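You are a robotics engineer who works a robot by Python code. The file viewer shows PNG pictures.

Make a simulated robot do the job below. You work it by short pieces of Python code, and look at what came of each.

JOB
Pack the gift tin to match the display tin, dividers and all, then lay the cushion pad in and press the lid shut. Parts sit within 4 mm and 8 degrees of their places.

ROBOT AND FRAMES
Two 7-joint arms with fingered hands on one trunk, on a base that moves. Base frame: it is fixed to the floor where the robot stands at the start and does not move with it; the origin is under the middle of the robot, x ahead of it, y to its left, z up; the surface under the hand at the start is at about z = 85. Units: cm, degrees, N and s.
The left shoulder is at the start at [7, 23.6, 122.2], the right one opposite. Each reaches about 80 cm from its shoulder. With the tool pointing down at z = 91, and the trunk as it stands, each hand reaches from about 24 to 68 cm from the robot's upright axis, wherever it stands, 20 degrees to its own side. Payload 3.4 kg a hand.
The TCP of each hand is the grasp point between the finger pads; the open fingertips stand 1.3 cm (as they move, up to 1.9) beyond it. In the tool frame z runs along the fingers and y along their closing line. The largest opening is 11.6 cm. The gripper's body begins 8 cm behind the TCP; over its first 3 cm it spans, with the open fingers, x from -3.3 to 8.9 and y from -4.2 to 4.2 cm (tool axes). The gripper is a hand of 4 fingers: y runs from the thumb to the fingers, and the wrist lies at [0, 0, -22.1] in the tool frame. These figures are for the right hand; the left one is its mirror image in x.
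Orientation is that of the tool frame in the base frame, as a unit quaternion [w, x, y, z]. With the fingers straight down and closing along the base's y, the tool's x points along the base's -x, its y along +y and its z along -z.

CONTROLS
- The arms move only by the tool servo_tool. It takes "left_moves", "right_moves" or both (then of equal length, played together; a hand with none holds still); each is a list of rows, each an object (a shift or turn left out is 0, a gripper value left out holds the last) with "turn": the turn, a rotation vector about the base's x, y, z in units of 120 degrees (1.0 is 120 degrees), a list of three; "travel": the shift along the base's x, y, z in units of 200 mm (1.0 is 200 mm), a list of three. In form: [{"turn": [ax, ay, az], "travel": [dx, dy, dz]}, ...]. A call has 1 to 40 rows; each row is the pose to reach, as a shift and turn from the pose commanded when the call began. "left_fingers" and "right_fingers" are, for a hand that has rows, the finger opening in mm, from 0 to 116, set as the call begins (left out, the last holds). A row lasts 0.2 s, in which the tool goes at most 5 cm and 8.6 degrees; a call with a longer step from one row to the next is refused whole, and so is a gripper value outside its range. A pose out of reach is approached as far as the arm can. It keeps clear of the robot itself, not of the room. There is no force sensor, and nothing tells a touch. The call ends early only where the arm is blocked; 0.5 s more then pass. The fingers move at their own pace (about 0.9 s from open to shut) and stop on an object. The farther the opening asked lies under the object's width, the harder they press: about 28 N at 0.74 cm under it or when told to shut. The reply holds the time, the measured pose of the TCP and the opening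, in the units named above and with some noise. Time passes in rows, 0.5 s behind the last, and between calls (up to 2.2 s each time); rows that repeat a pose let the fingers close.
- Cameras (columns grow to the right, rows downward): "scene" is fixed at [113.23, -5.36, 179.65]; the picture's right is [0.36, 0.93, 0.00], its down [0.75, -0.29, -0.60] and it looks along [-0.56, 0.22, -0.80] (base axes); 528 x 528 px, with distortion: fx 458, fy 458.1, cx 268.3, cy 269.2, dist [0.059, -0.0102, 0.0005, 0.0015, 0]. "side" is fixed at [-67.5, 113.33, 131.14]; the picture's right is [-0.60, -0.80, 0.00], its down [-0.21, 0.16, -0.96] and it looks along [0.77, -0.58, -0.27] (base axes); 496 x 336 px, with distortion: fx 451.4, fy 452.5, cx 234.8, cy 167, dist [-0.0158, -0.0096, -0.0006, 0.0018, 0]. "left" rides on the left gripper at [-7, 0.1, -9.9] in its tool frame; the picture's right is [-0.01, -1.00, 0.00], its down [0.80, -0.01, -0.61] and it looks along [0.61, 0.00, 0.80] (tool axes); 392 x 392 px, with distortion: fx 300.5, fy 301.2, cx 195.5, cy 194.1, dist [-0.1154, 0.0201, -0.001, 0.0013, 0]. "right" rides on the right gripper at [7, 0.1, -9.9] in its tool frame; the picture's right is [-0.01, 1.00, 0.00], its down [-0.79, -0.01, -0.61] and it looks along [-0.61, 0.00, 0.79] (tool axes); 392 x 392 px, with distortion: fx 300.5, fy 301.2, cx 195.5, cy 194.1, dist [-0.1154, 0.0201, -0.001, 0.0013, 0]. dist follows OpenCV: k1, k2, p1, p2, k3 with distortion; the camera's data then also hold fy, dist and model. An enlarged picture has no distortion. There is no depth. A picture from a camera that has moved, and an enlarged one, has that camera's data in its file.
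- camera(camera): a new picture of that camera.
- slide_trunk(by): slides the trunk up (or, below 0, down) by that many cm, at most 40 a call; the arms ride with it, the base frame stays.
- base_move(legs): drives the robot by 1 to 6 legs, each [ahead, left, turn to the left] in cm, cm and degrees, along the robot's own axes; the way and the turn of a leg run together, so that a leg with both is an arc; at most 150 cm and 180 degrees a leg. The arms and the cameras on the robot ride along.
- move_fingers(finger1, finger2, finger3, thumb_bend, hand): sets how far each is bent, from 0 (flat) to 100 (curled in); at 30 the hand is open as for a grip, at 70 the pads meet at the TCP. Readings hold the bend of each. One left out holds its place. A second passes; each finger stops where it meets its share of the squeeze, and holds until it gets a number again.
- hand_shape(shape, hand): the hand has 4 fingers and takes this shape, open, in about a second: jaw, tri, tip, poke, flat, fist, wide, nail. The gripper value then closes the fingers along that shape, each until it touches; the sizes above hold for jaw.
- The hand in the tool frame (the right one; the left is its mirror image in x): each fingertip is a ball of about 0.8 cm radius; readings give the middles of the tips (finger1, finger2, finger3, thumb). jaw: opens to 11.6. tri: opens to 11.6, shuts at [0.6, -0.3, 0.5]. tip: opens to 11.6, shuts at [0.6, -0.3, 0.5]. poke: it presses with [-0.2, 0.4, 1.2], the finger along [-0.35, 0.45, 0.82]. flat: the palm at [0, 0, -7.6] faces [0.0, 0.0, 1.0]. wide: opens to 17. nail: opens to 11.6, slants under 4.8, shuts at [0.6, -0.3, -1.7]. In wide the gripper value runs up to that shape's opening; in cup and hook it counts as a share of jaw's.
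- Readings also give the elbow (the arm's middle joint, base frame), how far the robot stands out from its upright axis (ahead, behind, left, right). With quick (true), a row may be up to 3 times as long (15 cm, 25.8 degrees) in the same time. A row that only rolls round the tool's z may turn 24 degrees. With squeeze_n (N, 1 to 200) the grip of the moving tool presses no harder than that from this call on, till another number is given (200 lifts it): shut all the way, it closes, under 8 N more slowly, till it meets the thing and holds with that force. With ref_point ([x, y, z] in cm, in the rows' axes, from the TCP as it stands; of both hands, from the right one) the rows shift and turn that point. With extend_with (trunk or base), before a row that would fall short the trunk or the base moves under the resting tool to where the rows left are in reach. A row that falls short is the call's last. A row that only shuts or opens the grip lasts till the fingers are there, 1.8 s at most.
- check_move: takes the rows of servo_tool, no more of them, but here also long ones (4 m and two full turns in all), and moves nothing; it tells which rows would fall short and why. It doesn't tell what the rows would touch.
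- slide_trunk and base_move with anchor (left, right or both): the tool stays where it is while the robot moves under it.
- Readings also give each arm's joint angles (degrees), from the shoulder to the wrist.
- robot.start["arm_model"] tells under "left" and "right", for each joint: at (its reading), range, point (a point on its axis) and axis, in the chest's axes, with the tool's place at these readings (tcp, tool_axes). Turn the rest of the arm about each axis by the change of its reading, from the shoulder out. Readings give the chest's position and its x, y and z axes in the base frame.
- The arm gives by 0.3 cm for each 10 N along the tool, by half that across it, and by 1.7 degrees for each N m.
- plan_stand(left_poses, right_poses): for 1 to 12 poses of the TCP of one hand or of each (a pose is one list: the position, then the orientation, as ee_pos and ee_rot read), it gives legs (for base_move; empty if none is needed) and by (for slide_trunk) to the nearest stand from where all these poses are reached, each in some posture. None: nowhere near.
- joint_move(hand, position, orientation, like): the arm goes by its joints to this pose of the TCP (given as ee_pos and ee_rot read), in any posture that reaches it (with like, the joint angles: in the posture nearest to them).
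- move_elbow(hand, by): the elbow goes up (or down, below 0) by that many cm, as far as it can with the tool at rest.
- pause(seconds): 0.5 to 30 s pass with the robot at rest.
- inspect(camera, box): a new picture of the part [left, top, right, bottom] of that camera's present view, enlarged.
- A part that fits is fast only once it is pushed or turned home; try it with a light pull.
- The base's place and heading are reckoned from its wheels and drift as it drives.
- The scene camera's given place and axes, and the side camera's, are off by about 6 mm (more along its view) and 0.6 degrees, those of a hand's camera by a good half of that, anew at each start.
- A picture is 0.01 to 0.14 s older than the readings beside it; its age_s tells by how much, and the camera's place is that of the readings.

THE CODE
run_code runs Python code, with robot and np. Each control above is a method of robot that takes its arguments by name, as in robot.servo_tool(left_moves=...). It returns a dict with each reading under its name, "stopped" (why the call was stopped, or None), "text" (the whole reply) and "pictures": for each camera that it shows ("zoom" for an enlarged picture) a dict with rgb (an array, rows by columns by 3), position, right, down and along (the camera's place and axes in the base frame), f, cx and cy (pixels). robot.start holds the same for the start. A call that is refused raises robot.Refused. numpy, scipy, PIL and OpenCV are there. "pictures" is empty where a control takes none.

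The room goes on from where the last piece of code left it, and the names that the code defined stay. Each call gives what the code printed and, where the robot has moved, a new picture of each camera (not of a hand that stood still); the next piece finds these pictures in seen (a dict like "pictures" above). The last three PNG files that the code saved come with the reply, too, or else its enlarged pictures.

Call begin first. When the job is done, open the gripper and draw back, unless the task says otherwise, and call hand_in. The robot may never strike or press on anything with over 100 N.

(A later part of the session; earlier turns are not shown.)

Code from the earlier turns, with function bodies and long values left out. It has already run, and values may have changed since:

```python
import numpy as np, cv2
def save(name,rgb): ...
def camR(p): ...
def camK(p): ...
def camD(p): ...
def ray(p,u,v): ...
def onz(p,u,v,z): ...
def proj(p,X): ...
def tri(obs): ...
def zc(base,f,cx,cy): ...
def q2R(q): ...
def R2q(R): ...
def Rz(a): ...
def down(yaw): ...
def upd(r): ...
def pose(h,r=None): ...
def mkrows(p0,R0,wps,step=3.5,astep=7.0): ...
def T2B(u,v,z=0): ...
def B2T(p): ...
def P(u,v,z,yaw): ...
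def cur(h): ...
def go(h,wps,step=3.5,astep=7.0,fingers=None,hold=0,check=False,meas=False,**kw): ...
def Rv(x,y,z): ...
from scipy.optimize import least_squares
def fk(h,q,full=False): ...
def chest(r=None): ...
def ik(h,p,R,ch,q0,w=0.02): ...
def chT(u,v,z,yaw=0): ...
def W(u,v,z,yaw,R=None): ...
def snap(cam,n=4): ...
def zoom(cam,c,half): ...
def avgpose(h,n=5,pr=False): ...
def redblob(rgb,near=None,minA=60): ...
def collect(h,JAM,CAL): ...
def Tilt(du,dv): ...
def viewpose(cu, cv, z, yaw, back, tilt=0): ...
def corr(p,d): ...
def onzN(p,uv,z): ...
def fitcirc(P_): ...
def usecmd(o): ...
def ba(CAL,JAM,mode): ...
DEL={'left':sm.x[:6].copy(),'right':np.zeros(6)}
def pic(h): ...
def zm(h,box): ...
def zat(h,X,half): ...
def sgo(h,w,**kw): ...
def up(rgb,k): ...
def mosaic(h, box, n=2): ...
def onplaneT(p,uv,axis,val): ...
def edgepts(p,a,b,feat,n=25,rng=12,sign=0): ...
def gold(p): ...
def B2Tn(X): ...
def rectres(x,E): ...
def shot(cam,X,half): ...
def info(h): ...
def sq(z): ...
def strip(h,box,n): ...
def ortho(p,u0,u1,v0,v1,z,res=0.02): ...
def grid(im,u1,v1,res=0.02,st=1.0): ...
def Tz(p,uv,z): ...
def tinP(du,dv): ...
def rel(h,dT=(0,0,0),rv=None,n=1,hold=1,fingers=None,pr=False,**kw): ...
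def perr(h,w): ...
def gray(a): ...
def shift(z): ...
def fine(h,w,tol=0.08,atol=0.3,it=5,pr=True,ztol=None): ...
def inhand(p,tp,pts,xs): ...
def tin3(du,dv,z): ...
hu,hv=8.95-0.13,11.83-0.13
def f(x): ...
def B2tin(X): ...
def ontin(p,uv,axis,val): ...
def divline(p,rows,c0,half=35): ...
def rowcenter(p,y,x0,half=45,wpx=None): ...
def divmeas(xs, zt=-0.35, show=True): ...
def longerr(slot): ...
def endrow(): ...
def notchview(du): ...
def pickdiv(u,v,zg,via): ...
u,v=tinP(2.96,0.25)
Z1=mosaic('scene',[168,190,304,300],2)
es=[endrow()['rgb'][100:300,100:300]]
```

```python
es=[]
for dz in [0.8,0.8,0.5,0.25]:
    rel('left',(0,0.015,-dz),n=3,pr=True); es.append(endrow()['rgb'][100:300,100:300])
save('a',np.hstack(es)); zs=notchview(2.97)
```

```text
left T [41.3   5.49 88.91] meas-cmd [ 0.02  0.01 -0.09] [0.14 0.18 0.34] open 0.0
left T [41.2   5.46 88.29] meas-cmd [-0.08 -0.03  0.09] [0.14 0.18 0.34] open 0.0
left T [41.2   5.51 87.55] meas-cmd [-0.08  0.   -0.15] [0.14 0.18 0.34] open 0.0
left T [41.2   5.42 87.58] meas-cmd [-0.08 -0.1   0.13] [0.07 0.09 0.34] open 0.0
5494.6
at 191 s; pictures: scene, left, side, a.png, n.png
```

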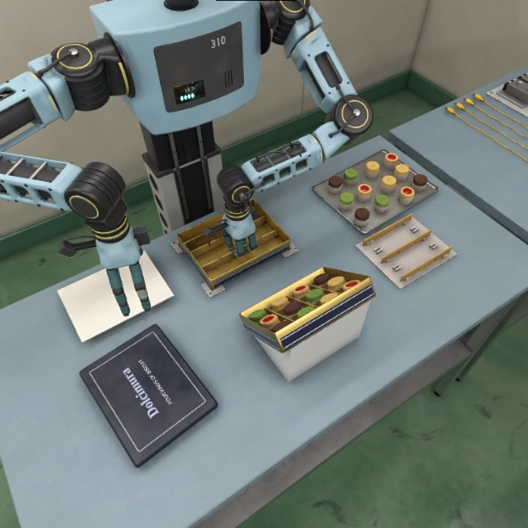

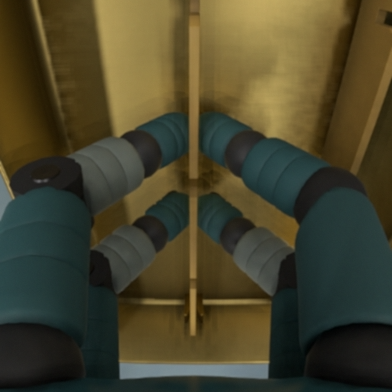

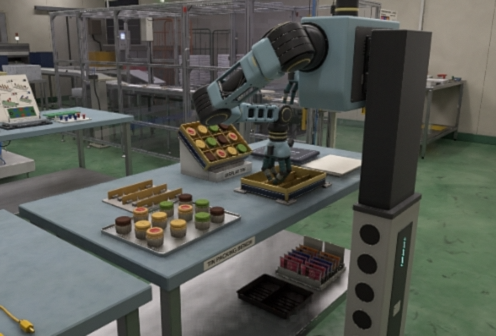

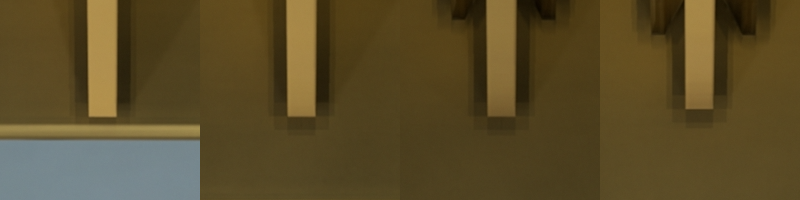

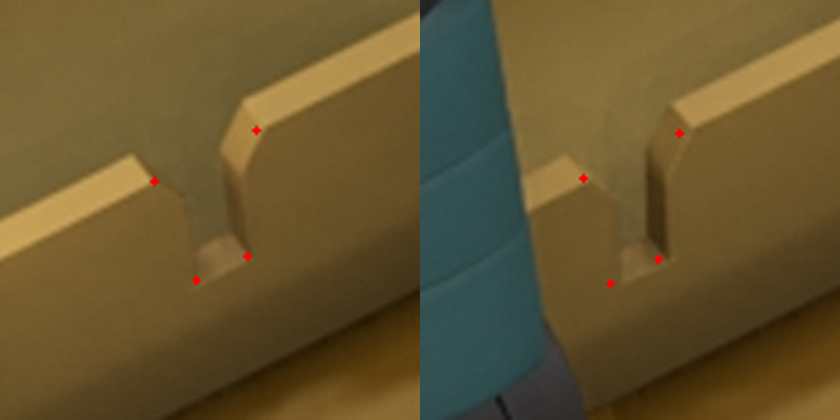

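```python
rel('left',fingers=10,hold=3,pr=True)
rel('left',(0,0,2.5),n=3); rel('left',(0,0,4),n=2)
u,v=tinP(-3,0.1)
sgo('left',[W(u,v,96,-179.35)],fingers=90,hold=3)
K1=mosaic('left',[20,0,372,260],3); save('a',K1['rgb'])
```

```text
left T [41.2   5.42 87.57] meas-cmd [-0.08 -0.1   0.12] [0.14 0.18 0.34] open 0.98
left T [35.12  5.4  96.22] err [-0.07  0.07  0.22] [ 0.21  0.14 -0.09] open 9.14 J [74, 8, -104, 121, 68, -85, 27]
at 198 s; pictures: scene, left, side, a.png
```

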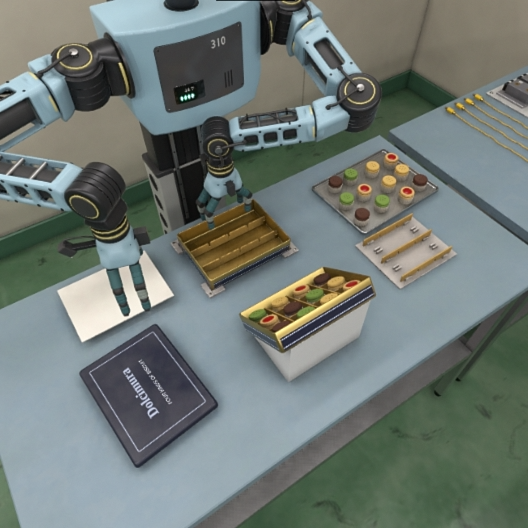

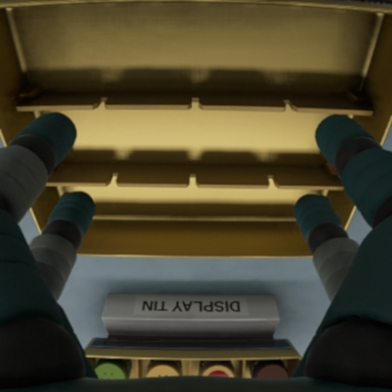

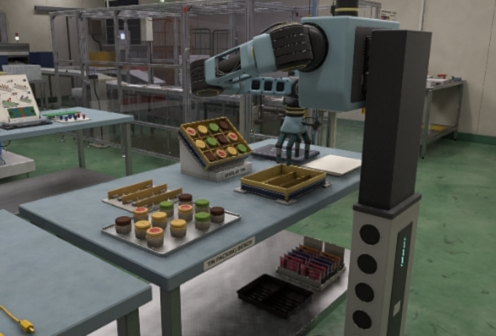

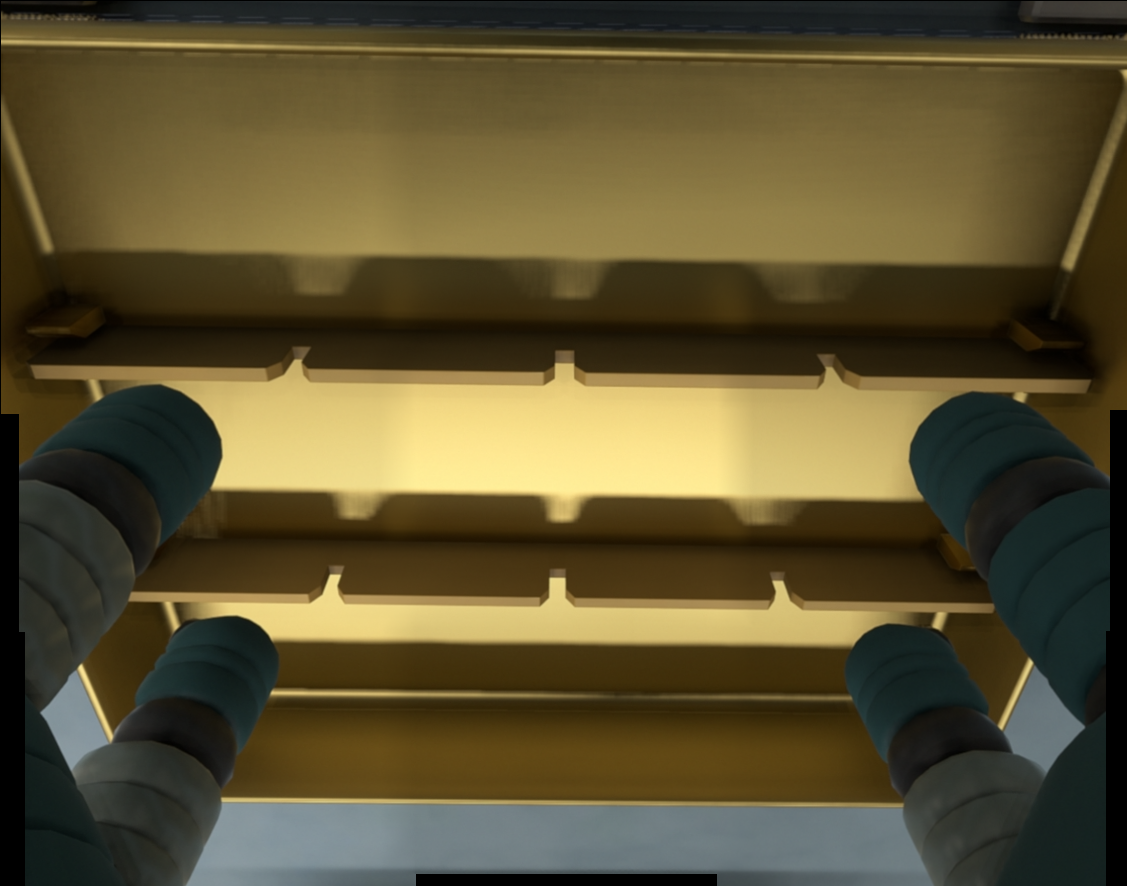

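```python
for uv in [(288,375),(565,379),(840,383),(326.5,597),(558,601),(786.5,605)]: print(ontin(K1,uv,2,87.85))
print('rim near',ontin(K1,(565,52),2,89.3),'far outer',ontin(K1,(558,805),2,89.25))
sgo('left',[W(40,14,97,-130)],fingers=10)
g=pickdiv(56.99,42.41,87.85,[W(50,34,97,-89.4)])
save('a',mosaic('left',[116,0,276,380],3)['rgb'])
```

```text
[-2.98 -5.57 87.85]
[-2.98  0.29 87.85]
[-2.97  6.15 87.85]
[ 2.81 -5.67 87.85]
[ 2.86  0.2  87.85]
[ 2.91  6.03 87.85]
rim near [-8.84  0.2  89.3 ] far outer [ 9.06  0.26 89.25]
left T [40.19 13.96 97.09] err [0.19 0.   0.09] [-0.2  -0.12 -0.04] open 0.83 J [73, 31, -99, 130, 67, -86, 62]
left T [57.2  42.36 91.13] err [ 0.21 -0.01  0.13] [-0.09  0.07  0.08] open 0.94 J [72, 66, -98, 99, 78, -67, 36]
fine 1 [-0.08  0.04 -0.1 ] [-0.07  0.09  0.08]
fine 1 [-0.04 -0.02 -0.17] [-0.23  0.11  0.08]
fine 2 [-0.03  0.02  0.01] [-0.23  0.11  0.08]
left T [56.97 42.44 87.84] meas-cmd [-0.03 -0.06  0.01] [-0.09  0.07  0.17] open 0.04
left T [56.98 42.44 95.3 ] meas-cmd [-0.02 -0.06 -0.03] [-0.16 -0.02  0.08] open 0.04
at 212 s; pictures: scene, left, side, a.png
```

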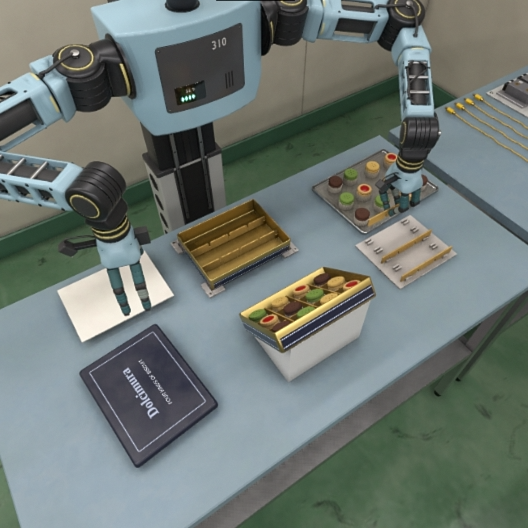

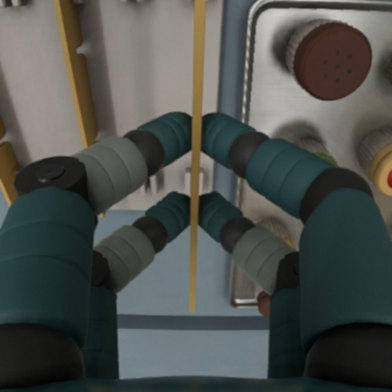

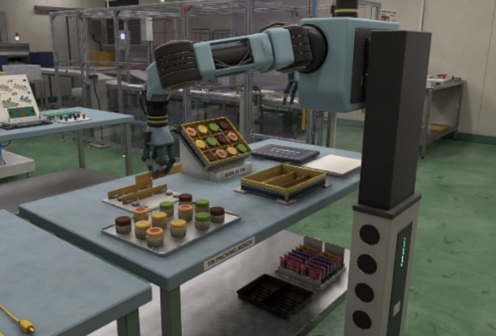

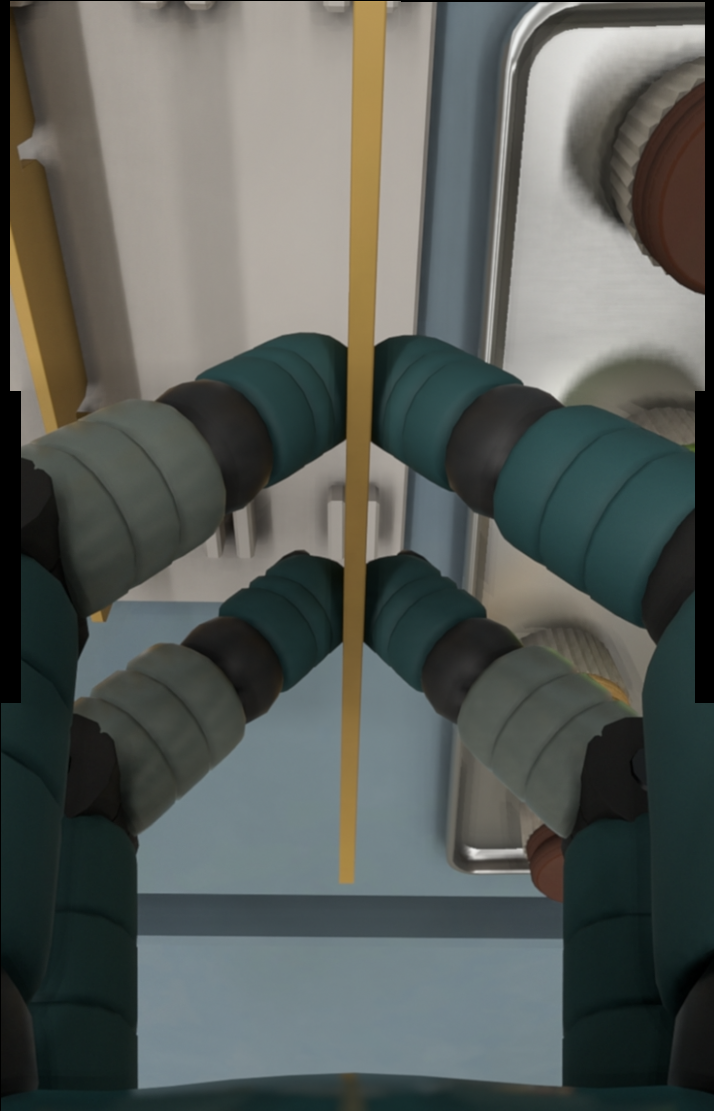

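```python
def shortto(dv):
    u,v=tinP(0.0,dv)
    sgo('left',[W(50,33,97,-110),W(42,18,97,-160),W(u,v,94,-179.35-0.8)],step=3,hold=1)
    rel('left',(0,0,-1.6),n=3); fine('left',W(u,v,92.4,-179.35-0.8),tol=0.1)
def shortview(dv):
    zs=[];ims=[]
    for du in [-2.96,2.96]:
        z=zat('left',tin3(du,dv,87.65),33); zs.append(z); ims.append(z['rgb'])
    save('k',np.hstack(ims)); return zs
shortto(-5.68)
o=divmeas([-5,-3.6,5,7.8],zt=-0.15); print(o, B2tin(pose('left')[0]))
zs=shortview(-5.68)
Z1=mosaic('scene',[168,190,304,300],2); save('b',Z1['rgb'])
```

```text
left T [38.21 -0.68 94.02] err [ 0.03 -0.25  0.02] [-0.11 -0.01  0.02] open 0.08 J [70, -2, -102, 103, 67, -84, 18]
fine 1 [0.06 0.07 0.03] [-0.13 -0.1   0.02]
[[-4.94 -5.53 92.57]
 [-3.54 -5.56 92.57]
 [ 5.06 -5.8  92.59]
 [ 7.85 -5.88 92.59]] [ 0.06 -5.61 92.43]
at 219 s; pictures: scene, left, side, m.png, k.png, b.png
```

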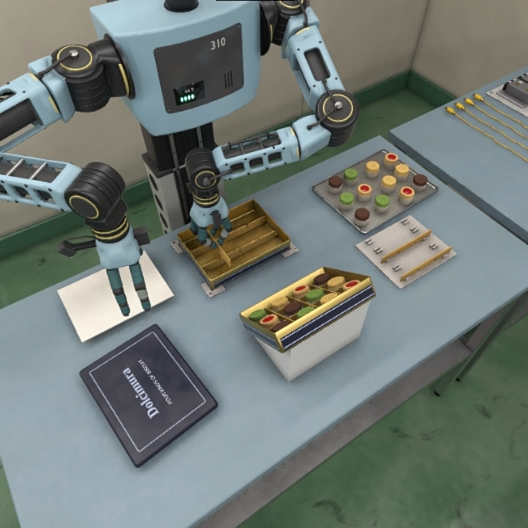

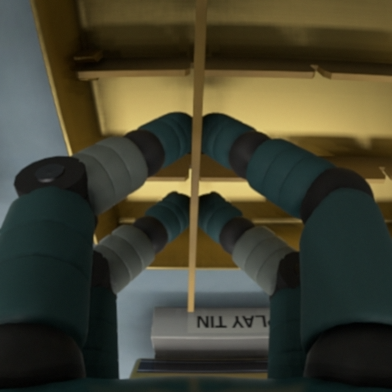

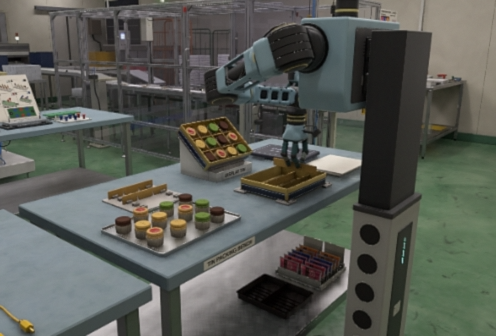

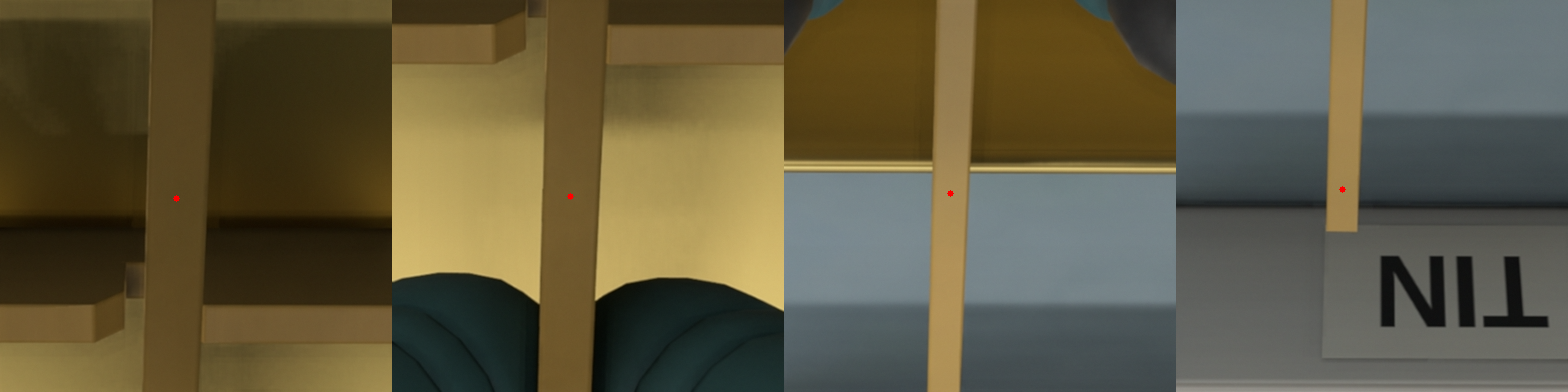

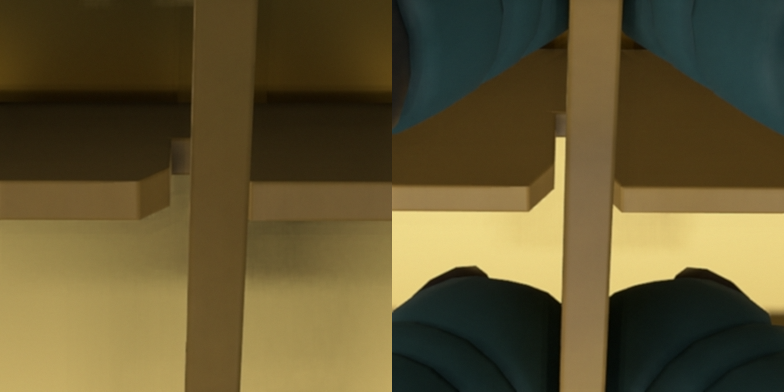

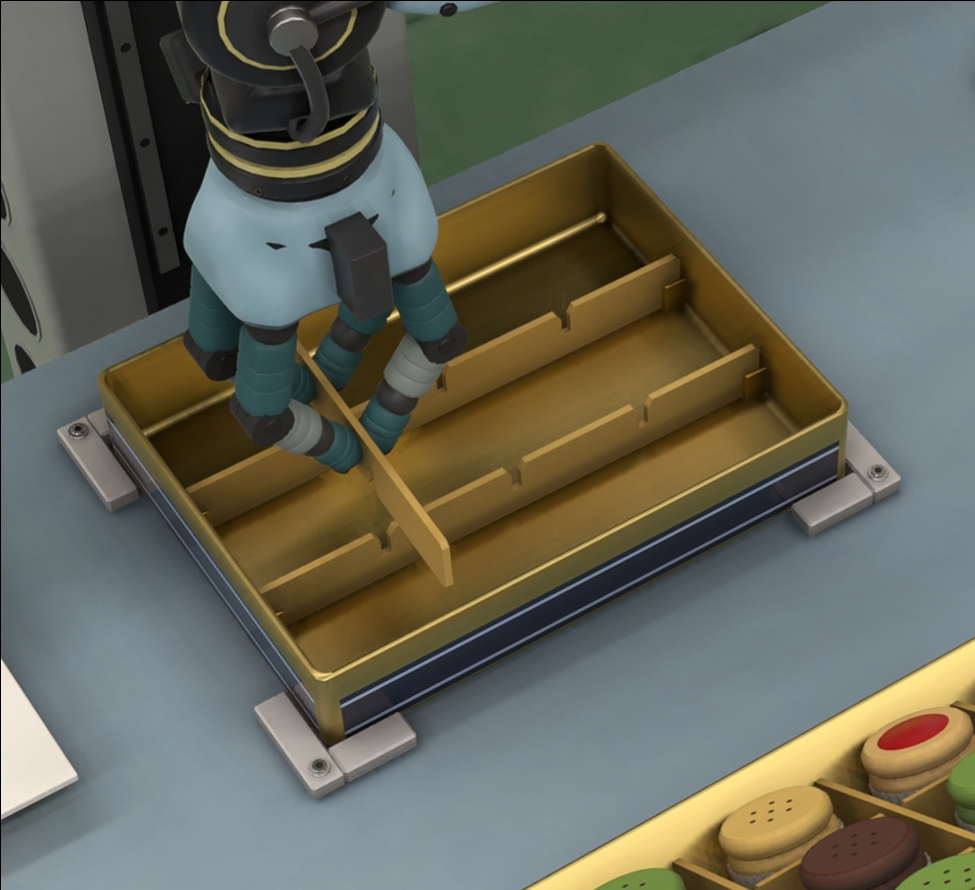

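```python
print(ontin(zs[0],(195,200),2,87.65),ontin(zs[1],(183,199),2,87.65))
print('notch bottoms',ontin(zs[0],(193,157),2,86.35))
for z in [87.6,87.7,87.8]: print(z,ontin(zs[0],(100,200),2,z),ontin(zs[1],(100,199),2,z))
tp,tR=pose('left')
z=zat('left',tp+tR.apply([7.8,-0.1,-0.15]),33); print('far end',ontin(z,(166,231),2,92.6))
z=zat('left',tp+tR.apply([5,-0.1,-0.15]),33); print('far rim outer',ontin(z,(100,171),2,89.25))
for uv in [(446,548),(448,585),(449,543)]: print('scene',ontin(Z1,uv,1,-5.93-0.15-0.1))
```

```text
[-2.96 -5.7  87.65] [ 2.98 -5.81 87.65]
notch bottoms [-2.95 -5.73 86.35]
87.6 [-2.94 -6.47 87.6 ] [ 3.02 -6.61 87.6 ]
87.7 [-2.97 -6.46 87.7 ] [ 2.95 -6.6  87.7 ]
87.8 [-3.   -6.45 87.8 ] [ 2.88 -6.6  87.8 ]
far end [ 8.58 -5.89 92.6 ]
far rim outer [ 9.03 -6.62 89.25]
scene [ 8.98 -6.18 93.17]
scene [ 8.81 -6.18 90.8 ]
scene [ 9.27 -6.18 93.76]
at 219 s; pictures: 583_zoom.png, 585_zoom.png
```

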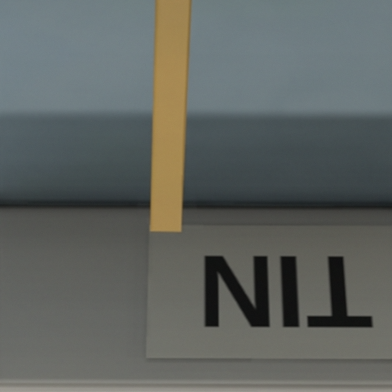

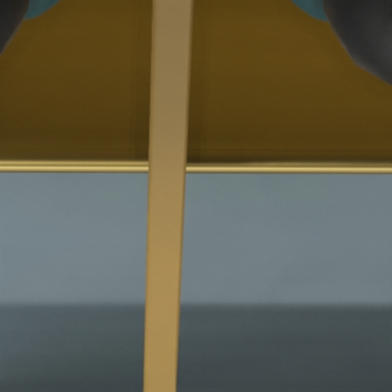

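```python
def shorterr(n1,n2,zt=-0.15):
    o=divmeas([-5,-3.6,5,7.6],zt=zt); k=np.polyfit(o[:,0],o[:,1],1); e=np.polyval(k,[-2.96,2.98])-[n1,n2]
    t=B2tin(pose('left')[0]); print('dv err at notches',e,'tcp',t); return e.mean(),np.degrees((e[1]-e[0])/5.94),t
def endrow2(): return zm('left',[160,275,225,340])['rgb'][100:300,100:300]
rel('left',(-0.06,-0.09,0),rv=(0,0,0.5)); ev,ea,t=shorterr(-5.70,-5.81)
es=[endrow2()]
rel('left',(-t[0]*0.5,-ev*0.6,-1.0),n=4); es.append(endrow2())
rel('left',(0,0,-0.9),n=3); es.append(endrow2()); ev,ea,t=shorterr(-5.70,-5.81)
zs=shortview(-5.75); save('a',np.hstack(es))
```

```text
dv err at notches [0.1  0.09] tcp [ 0.07 -5.64 92.59]
dv err at notches [0.08 0.05] tcp [-0.11 -5.74 90.62]
at 221 s; pictures: scene, left, side, m.png, k.png, a.png
```

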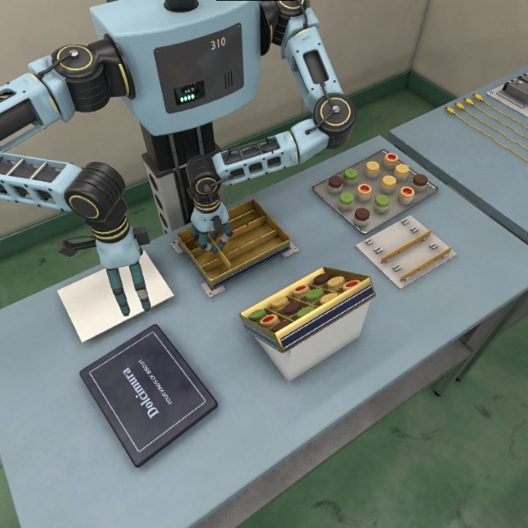

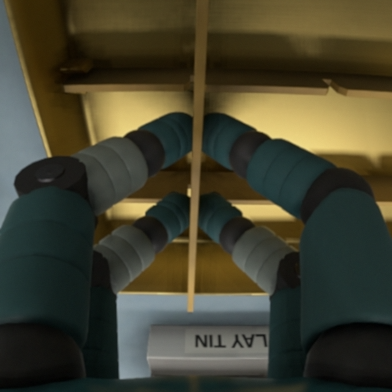

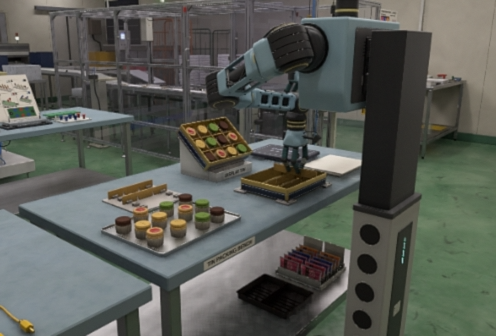

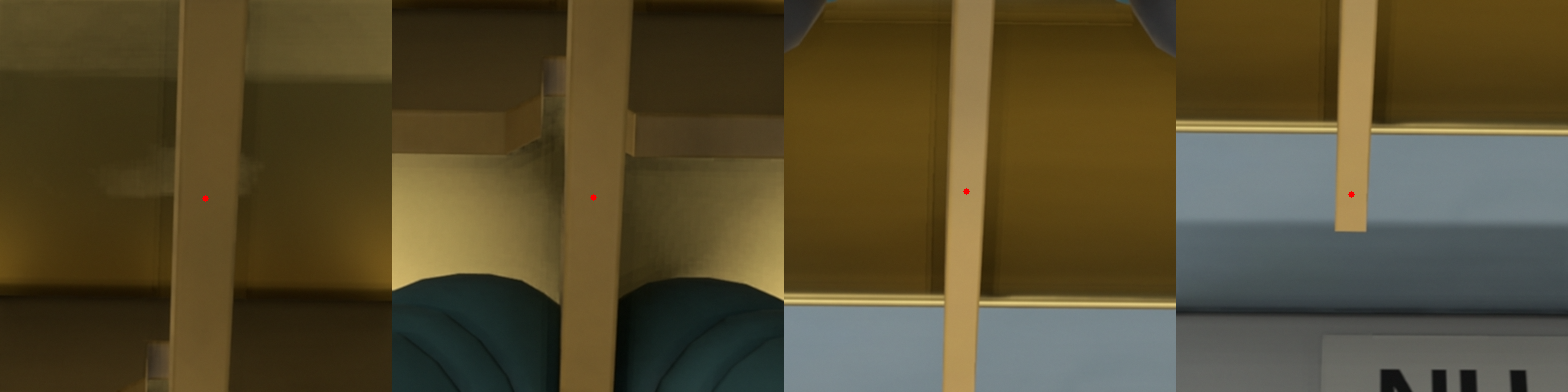

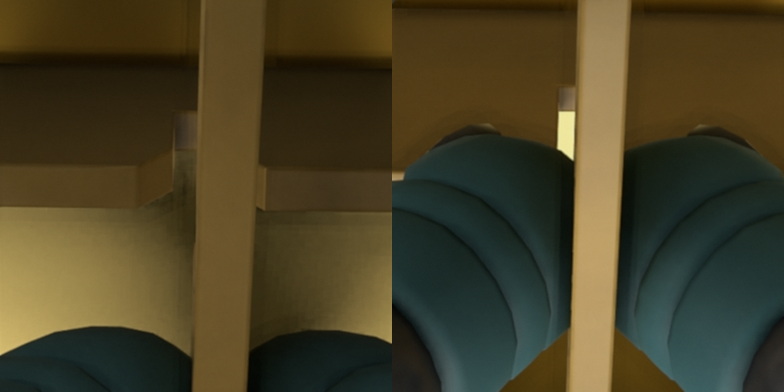

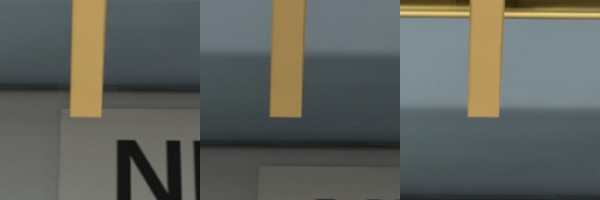

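```python
es=[endrow2()]
rel('left',(0.06,-0.08,0),pr=True)
for dz in [0.9,0.7,0.6,0.5]:
    rel('left',(0,0,-dz),n=3,pr=True); es.append(endrow2())
save('a',np.hstack(es))
Z1=mosaic('scene',[168,190,304,300],2); save('b',Z1['rgb'])
```

```text
left T [38.28 -0.59 90.54] meas-cmd [ 0.06 -0.04  0.  ] [-0.11 -0.01 -0.02] open 0.09
left T [38.25 -0.63 89.62] meas-cmd [ 0.03 -0.08 -0.02] [-0.11 -0.01 -0.02] open 0.09
left T [38.35 -0.63 88.96] meas-cmd [ 0.13 -0.08  0.02] [-0.11 -0.01 -0.02] open 0.09
left T [38.27 -0.61 88.34] meas-cmd [ 0.05 -0.05  0.  ] [-0.11 -0.01 -0.02] open 0.08
left T [38.15 -0.57 87.8 ] meas-cmd [-0.07 -0.02 -0.04] [-0.11 -0.01 -0.02] open 0.08
at 226 s; pictures: scene, left, side, a.png, b.png
```

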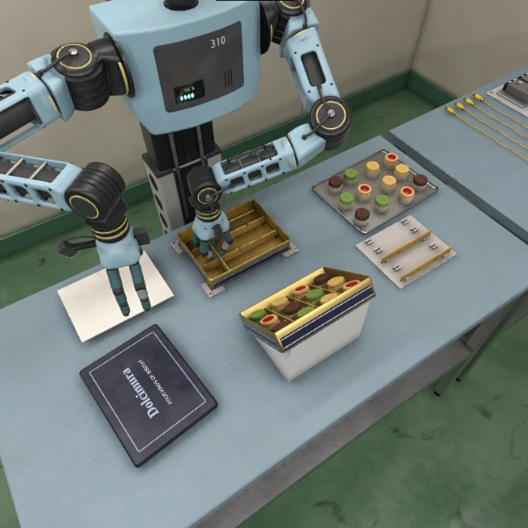

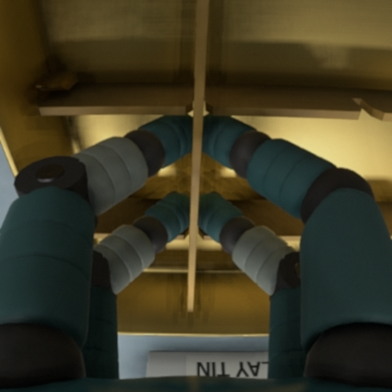

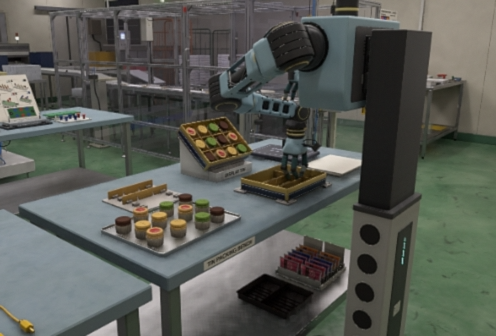

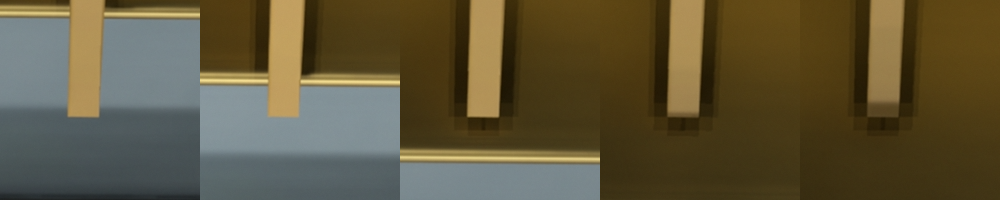

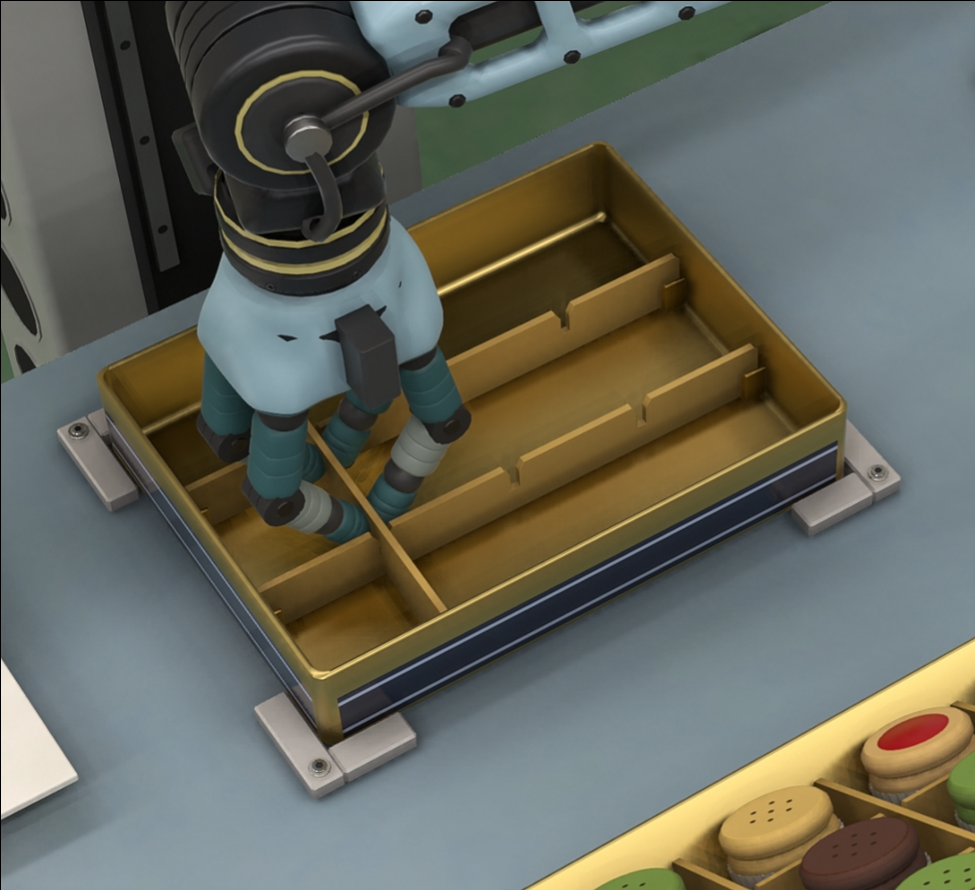

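```python
es=[endrow2()]
rel('left',(0.03,0,-0.3),n=2,pr=True); es.append(endrow2())
rel('left',fingers=10,hold=3,pr=True); es.append(endrow2())
rel('left',(0,0,2.0),n=4); rel('left',(0,0,6),n=3)
save('a',np.hstack(es))
sgo('left',[W(41,14,97,-130)])
g=pickdiv(63.92,42.5,87.85,[W(52,34,97,-89.4)])
Z1=mosaic('scene',[168,190,304,300],2); save('b',Z1['rgb'])
```

```text
left T [38.29 -0.45 87.49] meas-cmd [ 0.04  0.11 -0.05] [-0.11 -0.01 -0.02] open 0.08
left T [38.29 -0.45 87.48] meas-cmd [ 0.04  0.11 -0.06] [-0.11 -0.01 -0.02] open 1.15
left T [41.03 13.93 96.77] err [ 0.04 -0.06 -0.23] [-0.29 -0.18 -0.04] open 1.16 J [69, 32, -96, 129, 65, -88, 59]
left T [64.02 42.81 91.27] err [0.03 0.33 0.27] [0.   0.   0.01] open 1.16 J [67, 54, -87, 79, 79, -72, 27]
fine 1 [-0.01 -0.01 -0.04] [0.   0.   0.01]
fine 1 [ 0.07 -0.02 -0.12] [0.   0.   0.01]
fine 4 [ 0.11 -0.07  0.08] [0.   0.   0.01]
left T [63.92 42.45 87.91] meas-cmd [ 0.03 -0.09  0.07] [0.   0.   0.17] open 0.04
left T [63.91 42.68 95.29] meas-cmd [ 0.02  0.14 -0.05] [ 0.02 -0.16  0.01] open 0.05
at 246 s; pictures: scene, left, side, a.png, b.png
```

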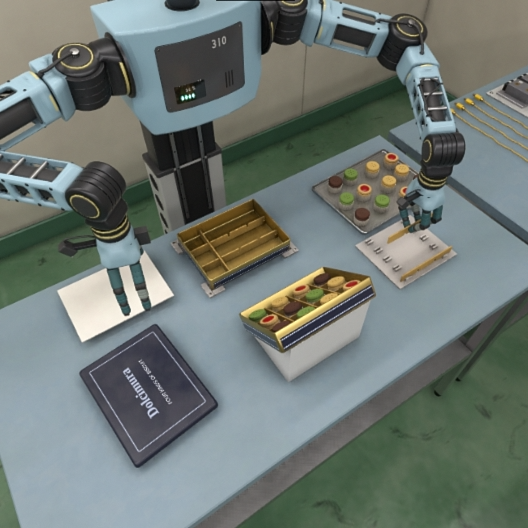

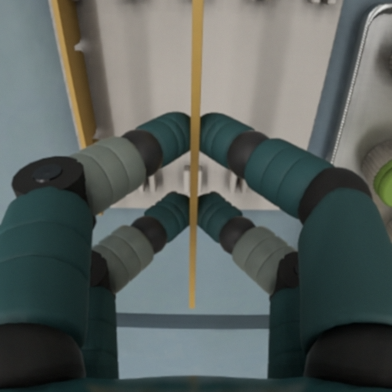

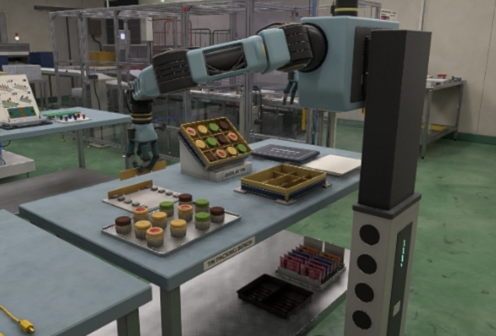

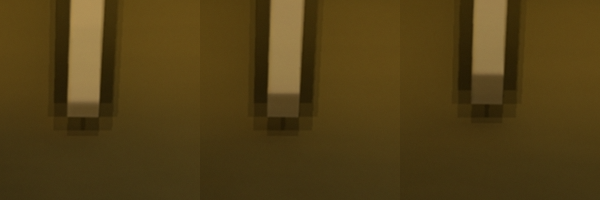

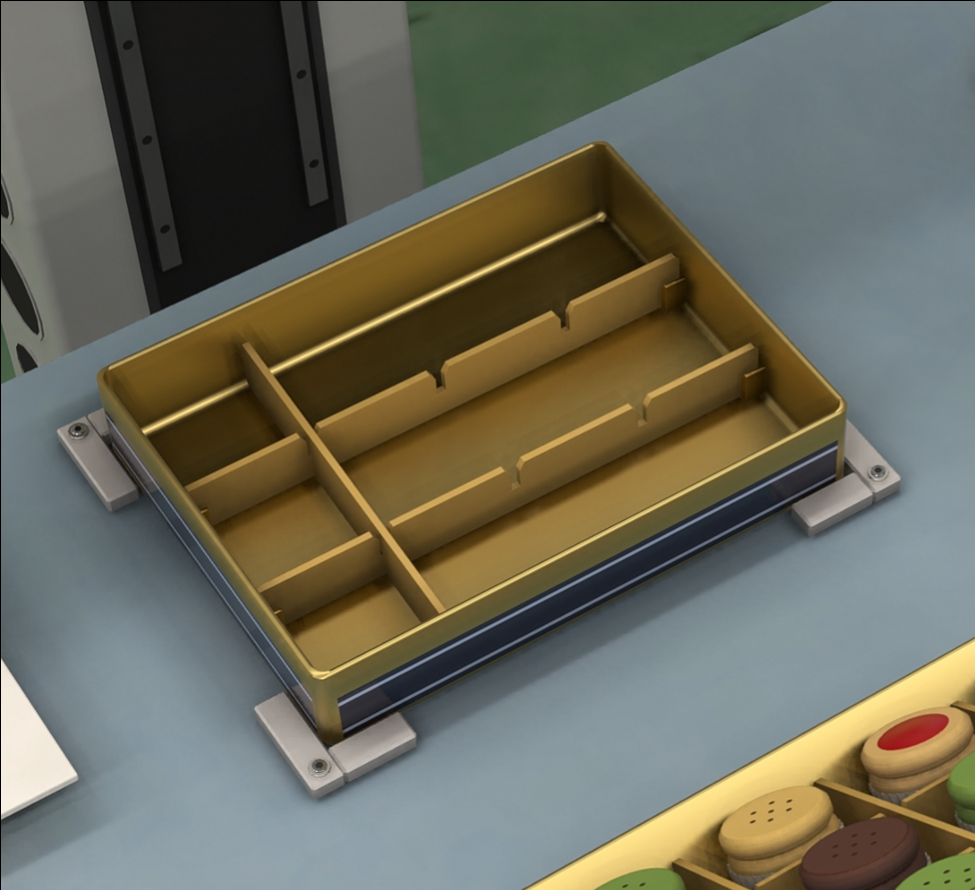

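```python
shortto(0.16)
ev,ea,t=shorterr(0.23,0.12,zt=-0.08)
zs=shortview(0.17); save('a',endrow2())
```

```text
left T [38.2   5.35 93.85] err [ 0.04 -0.06 -0.15] [-0.11 -0.01  0.02] open 0.05 J [67, 11, -101, 115, 63, -87, 18]
fine 2 [0.05 0.08 0.06] [-0.11  0.01  0.02]
dv err at notches [ 0.05 -0.01] tcp [ 0.05  0.24 92.46]
at 253 s; pictures: scene, left, side, m.png, k.png, a.png
```

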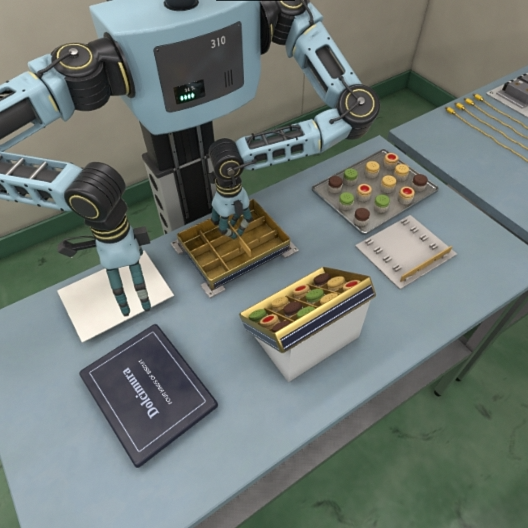

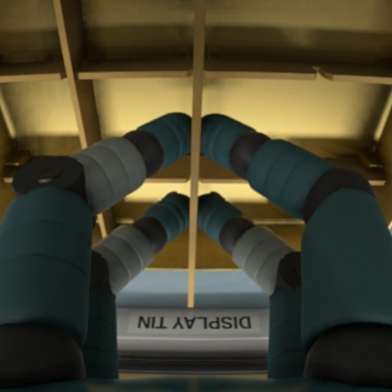

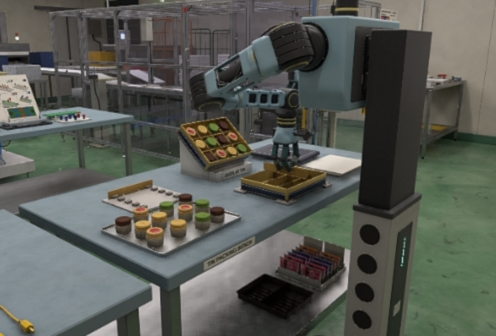

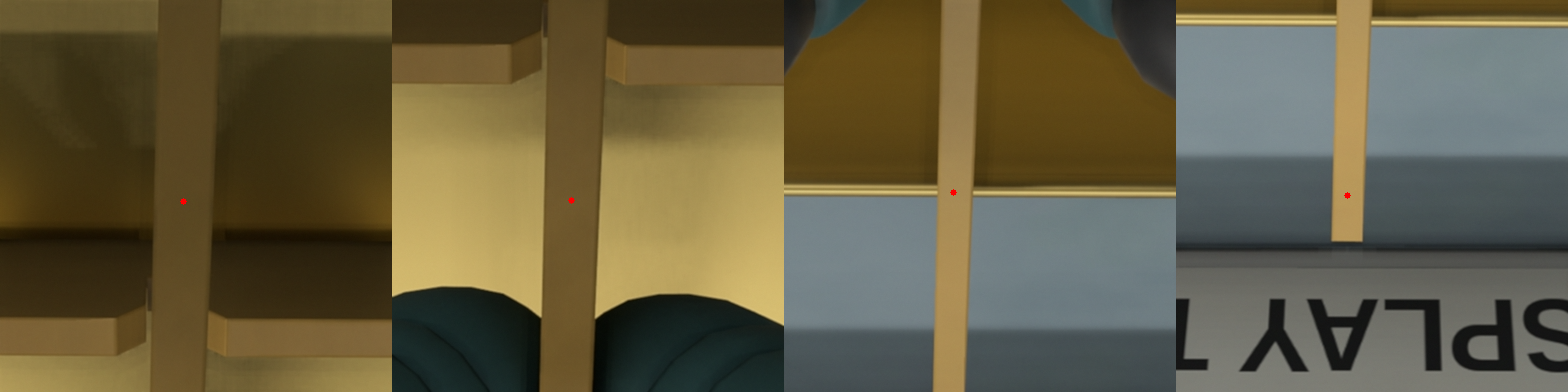

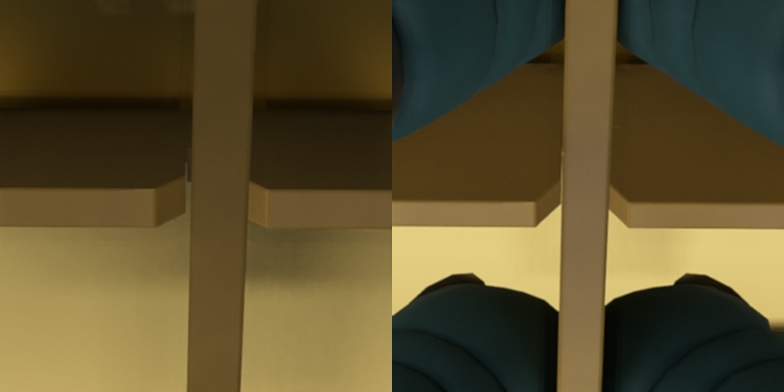

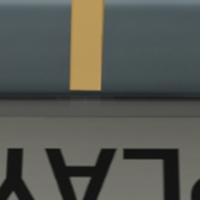

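```python
print(ontin(zs[0],(211,208),2,87.68),ontin(zs[1],(191,215),2,87.68))
SZ=mosaic('side',[232,150,334,208],2); save('a',SZ['rgb']); print(SZ['rgb'].shape,SZ['f'])
Z1=mosaic('scene',[168,190,304,300],2); save('b',Z1['rgb'])
```

```text
[-2.9   0.27 87.68] [ 3.14  0.15 87.68]
(558, 896, 3) 3554.6000000000004
at 253 s; pictures: a.png, b.png
```

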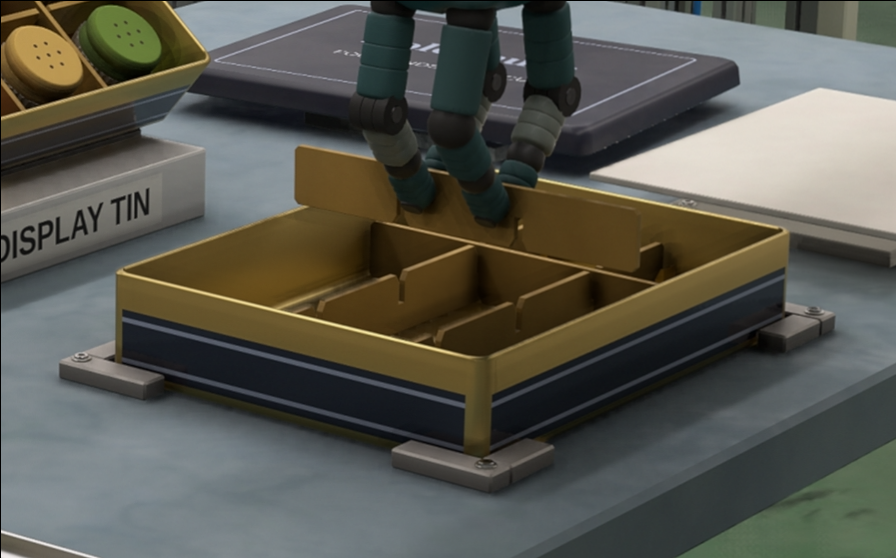

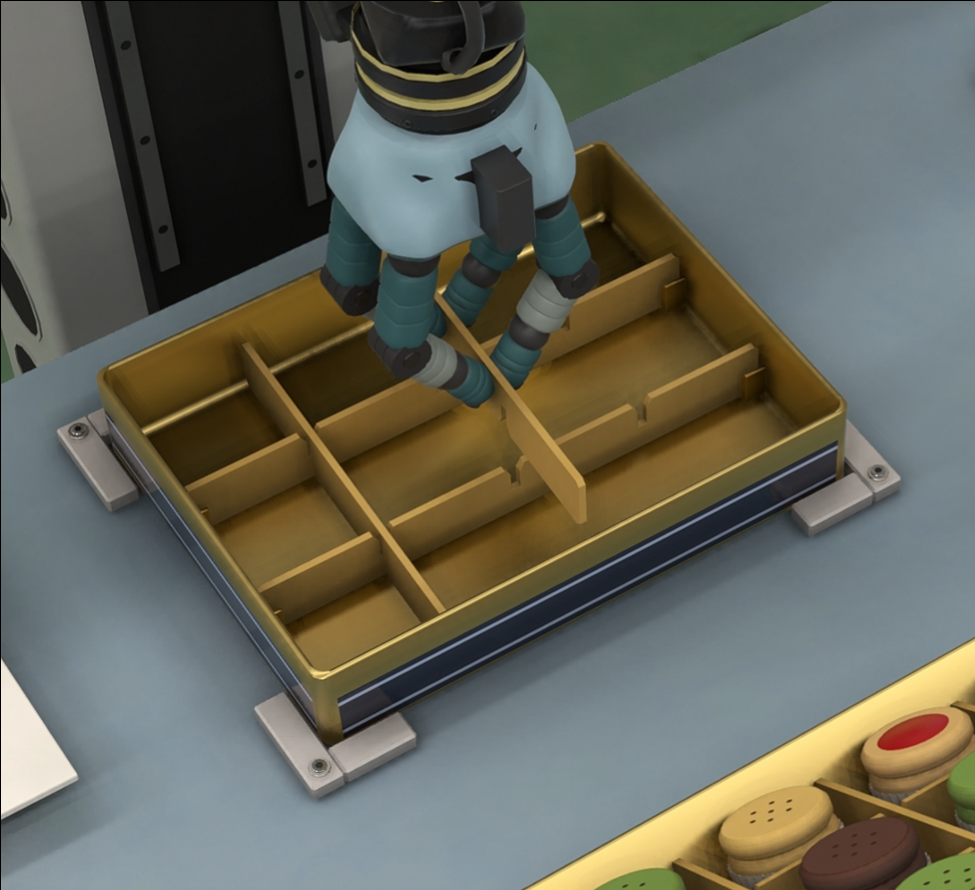

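```python
PW=[tin3(hu,hv,89.27),tin3(-hu,hv,89.27),tin3(-hu,-hv,89.27),tin3(-2.96,6.08,86.45),tin3(2.96,6.0,86.45)]
PI=[(120,272),(480,358),(785,230),(519,330),(402,300)]
def f(x):
    r=(proj(corr(SZ,x),PW)-np.array(PI)); r[3:]*=0.5
    return np.r_[r.ravel(),x[:3]/0.6,x[3:]/1.0]
s=least_squares(f,np.zeros(6)); print(s.x,s.fun[:10]); DEL['side']=s.x.copy(); SZ=corr(SZ,s.x)
for uv in [(294,175),(640,240),(300,147),(634,209),(300,206),(634,271),(519,219)]: print(uv,ontin(SZ,uv,1,0.05+0.15))
save('a',up(SZ['rgb'][120:300,270:670],3))
```

```text
[-0.01 -0.57  0.15  1.95 -0.56 -2.89] [ 18.13  -3.03   9.58  -4.65   7.97  -6.16 -36.44  13.55 -35.35  14.24]
(294, 175) [ 9.38  0.2  90.81]
(640, 240) [-8.38  0.2  91.15]
(300, 147) [ 9.07  0.2  92.15]
(634, 209) [-8.04  0.2  92.41]
(300, 206) [ 9.03  0.2  89.45]
(634, 271) [-8.15  0.2  89.78]
(519, 219) [-2.47  0.2  90.97]
at 253 s; pictures: a.png
```

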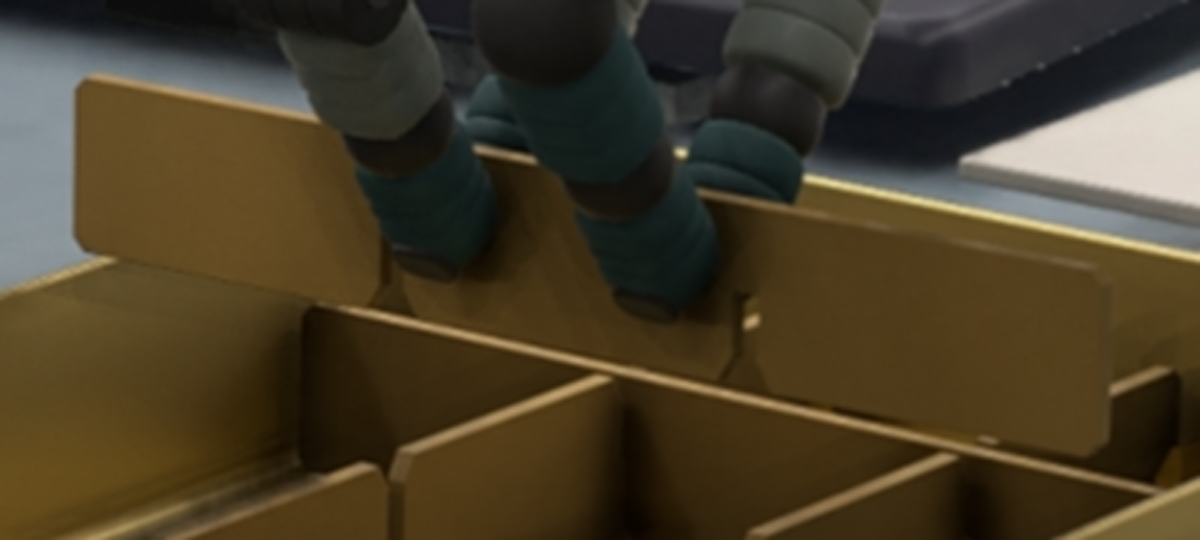

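```python
del DEL['side']; SZ=mosaic('side',[232,150,334,208],2)
PW=[tin3(hu,hv,89.27),tin3(-hu,hv,89.27),tin3(-hu,-hv,89.27),tin3(-2.96,0.13,86.45),tin3(2.96,0.05,86.45)]
s=least_squares(f,np.zeros(6)); print(s.x,s.fun[:10]); DEL['side']=s.x.copy(); SZ=corr(SZ,s.x)
for uv in [(294.7,175),(637,240),(300,145),(632,209),(300,205),(632,272),(519,218),(399,201)]: print(uv,ontin(SZ,uv,1,0.05+0.15))
```

```text
[ 0.3   0.06 -0.13  1.08  0.2  -0.03] [ 0.57 -0.13  0.42  0.24  0.49 -0.26 -1.73 -0.46 -1.25  0.73]
(294.7, 175) [ 8.51  0.2  91.09]
(637, 240) [-8.59  0.2  91.38]
(300, 145) [ 8.26  0.2  92.48]
(632, 209) [-8.3   0.2  92.62]
(300, 205) [ 8.2   0.2  89.81]
(632, 272) [-8.43  0.2  90.01]
(519, 218) [-2.97  0.2  91.27]
(399, 201) [ 3.03  0.2  90.92]
at 253 s; pictures: 689_zoom.png, 690_zoom.png, 691_zoom.png
```

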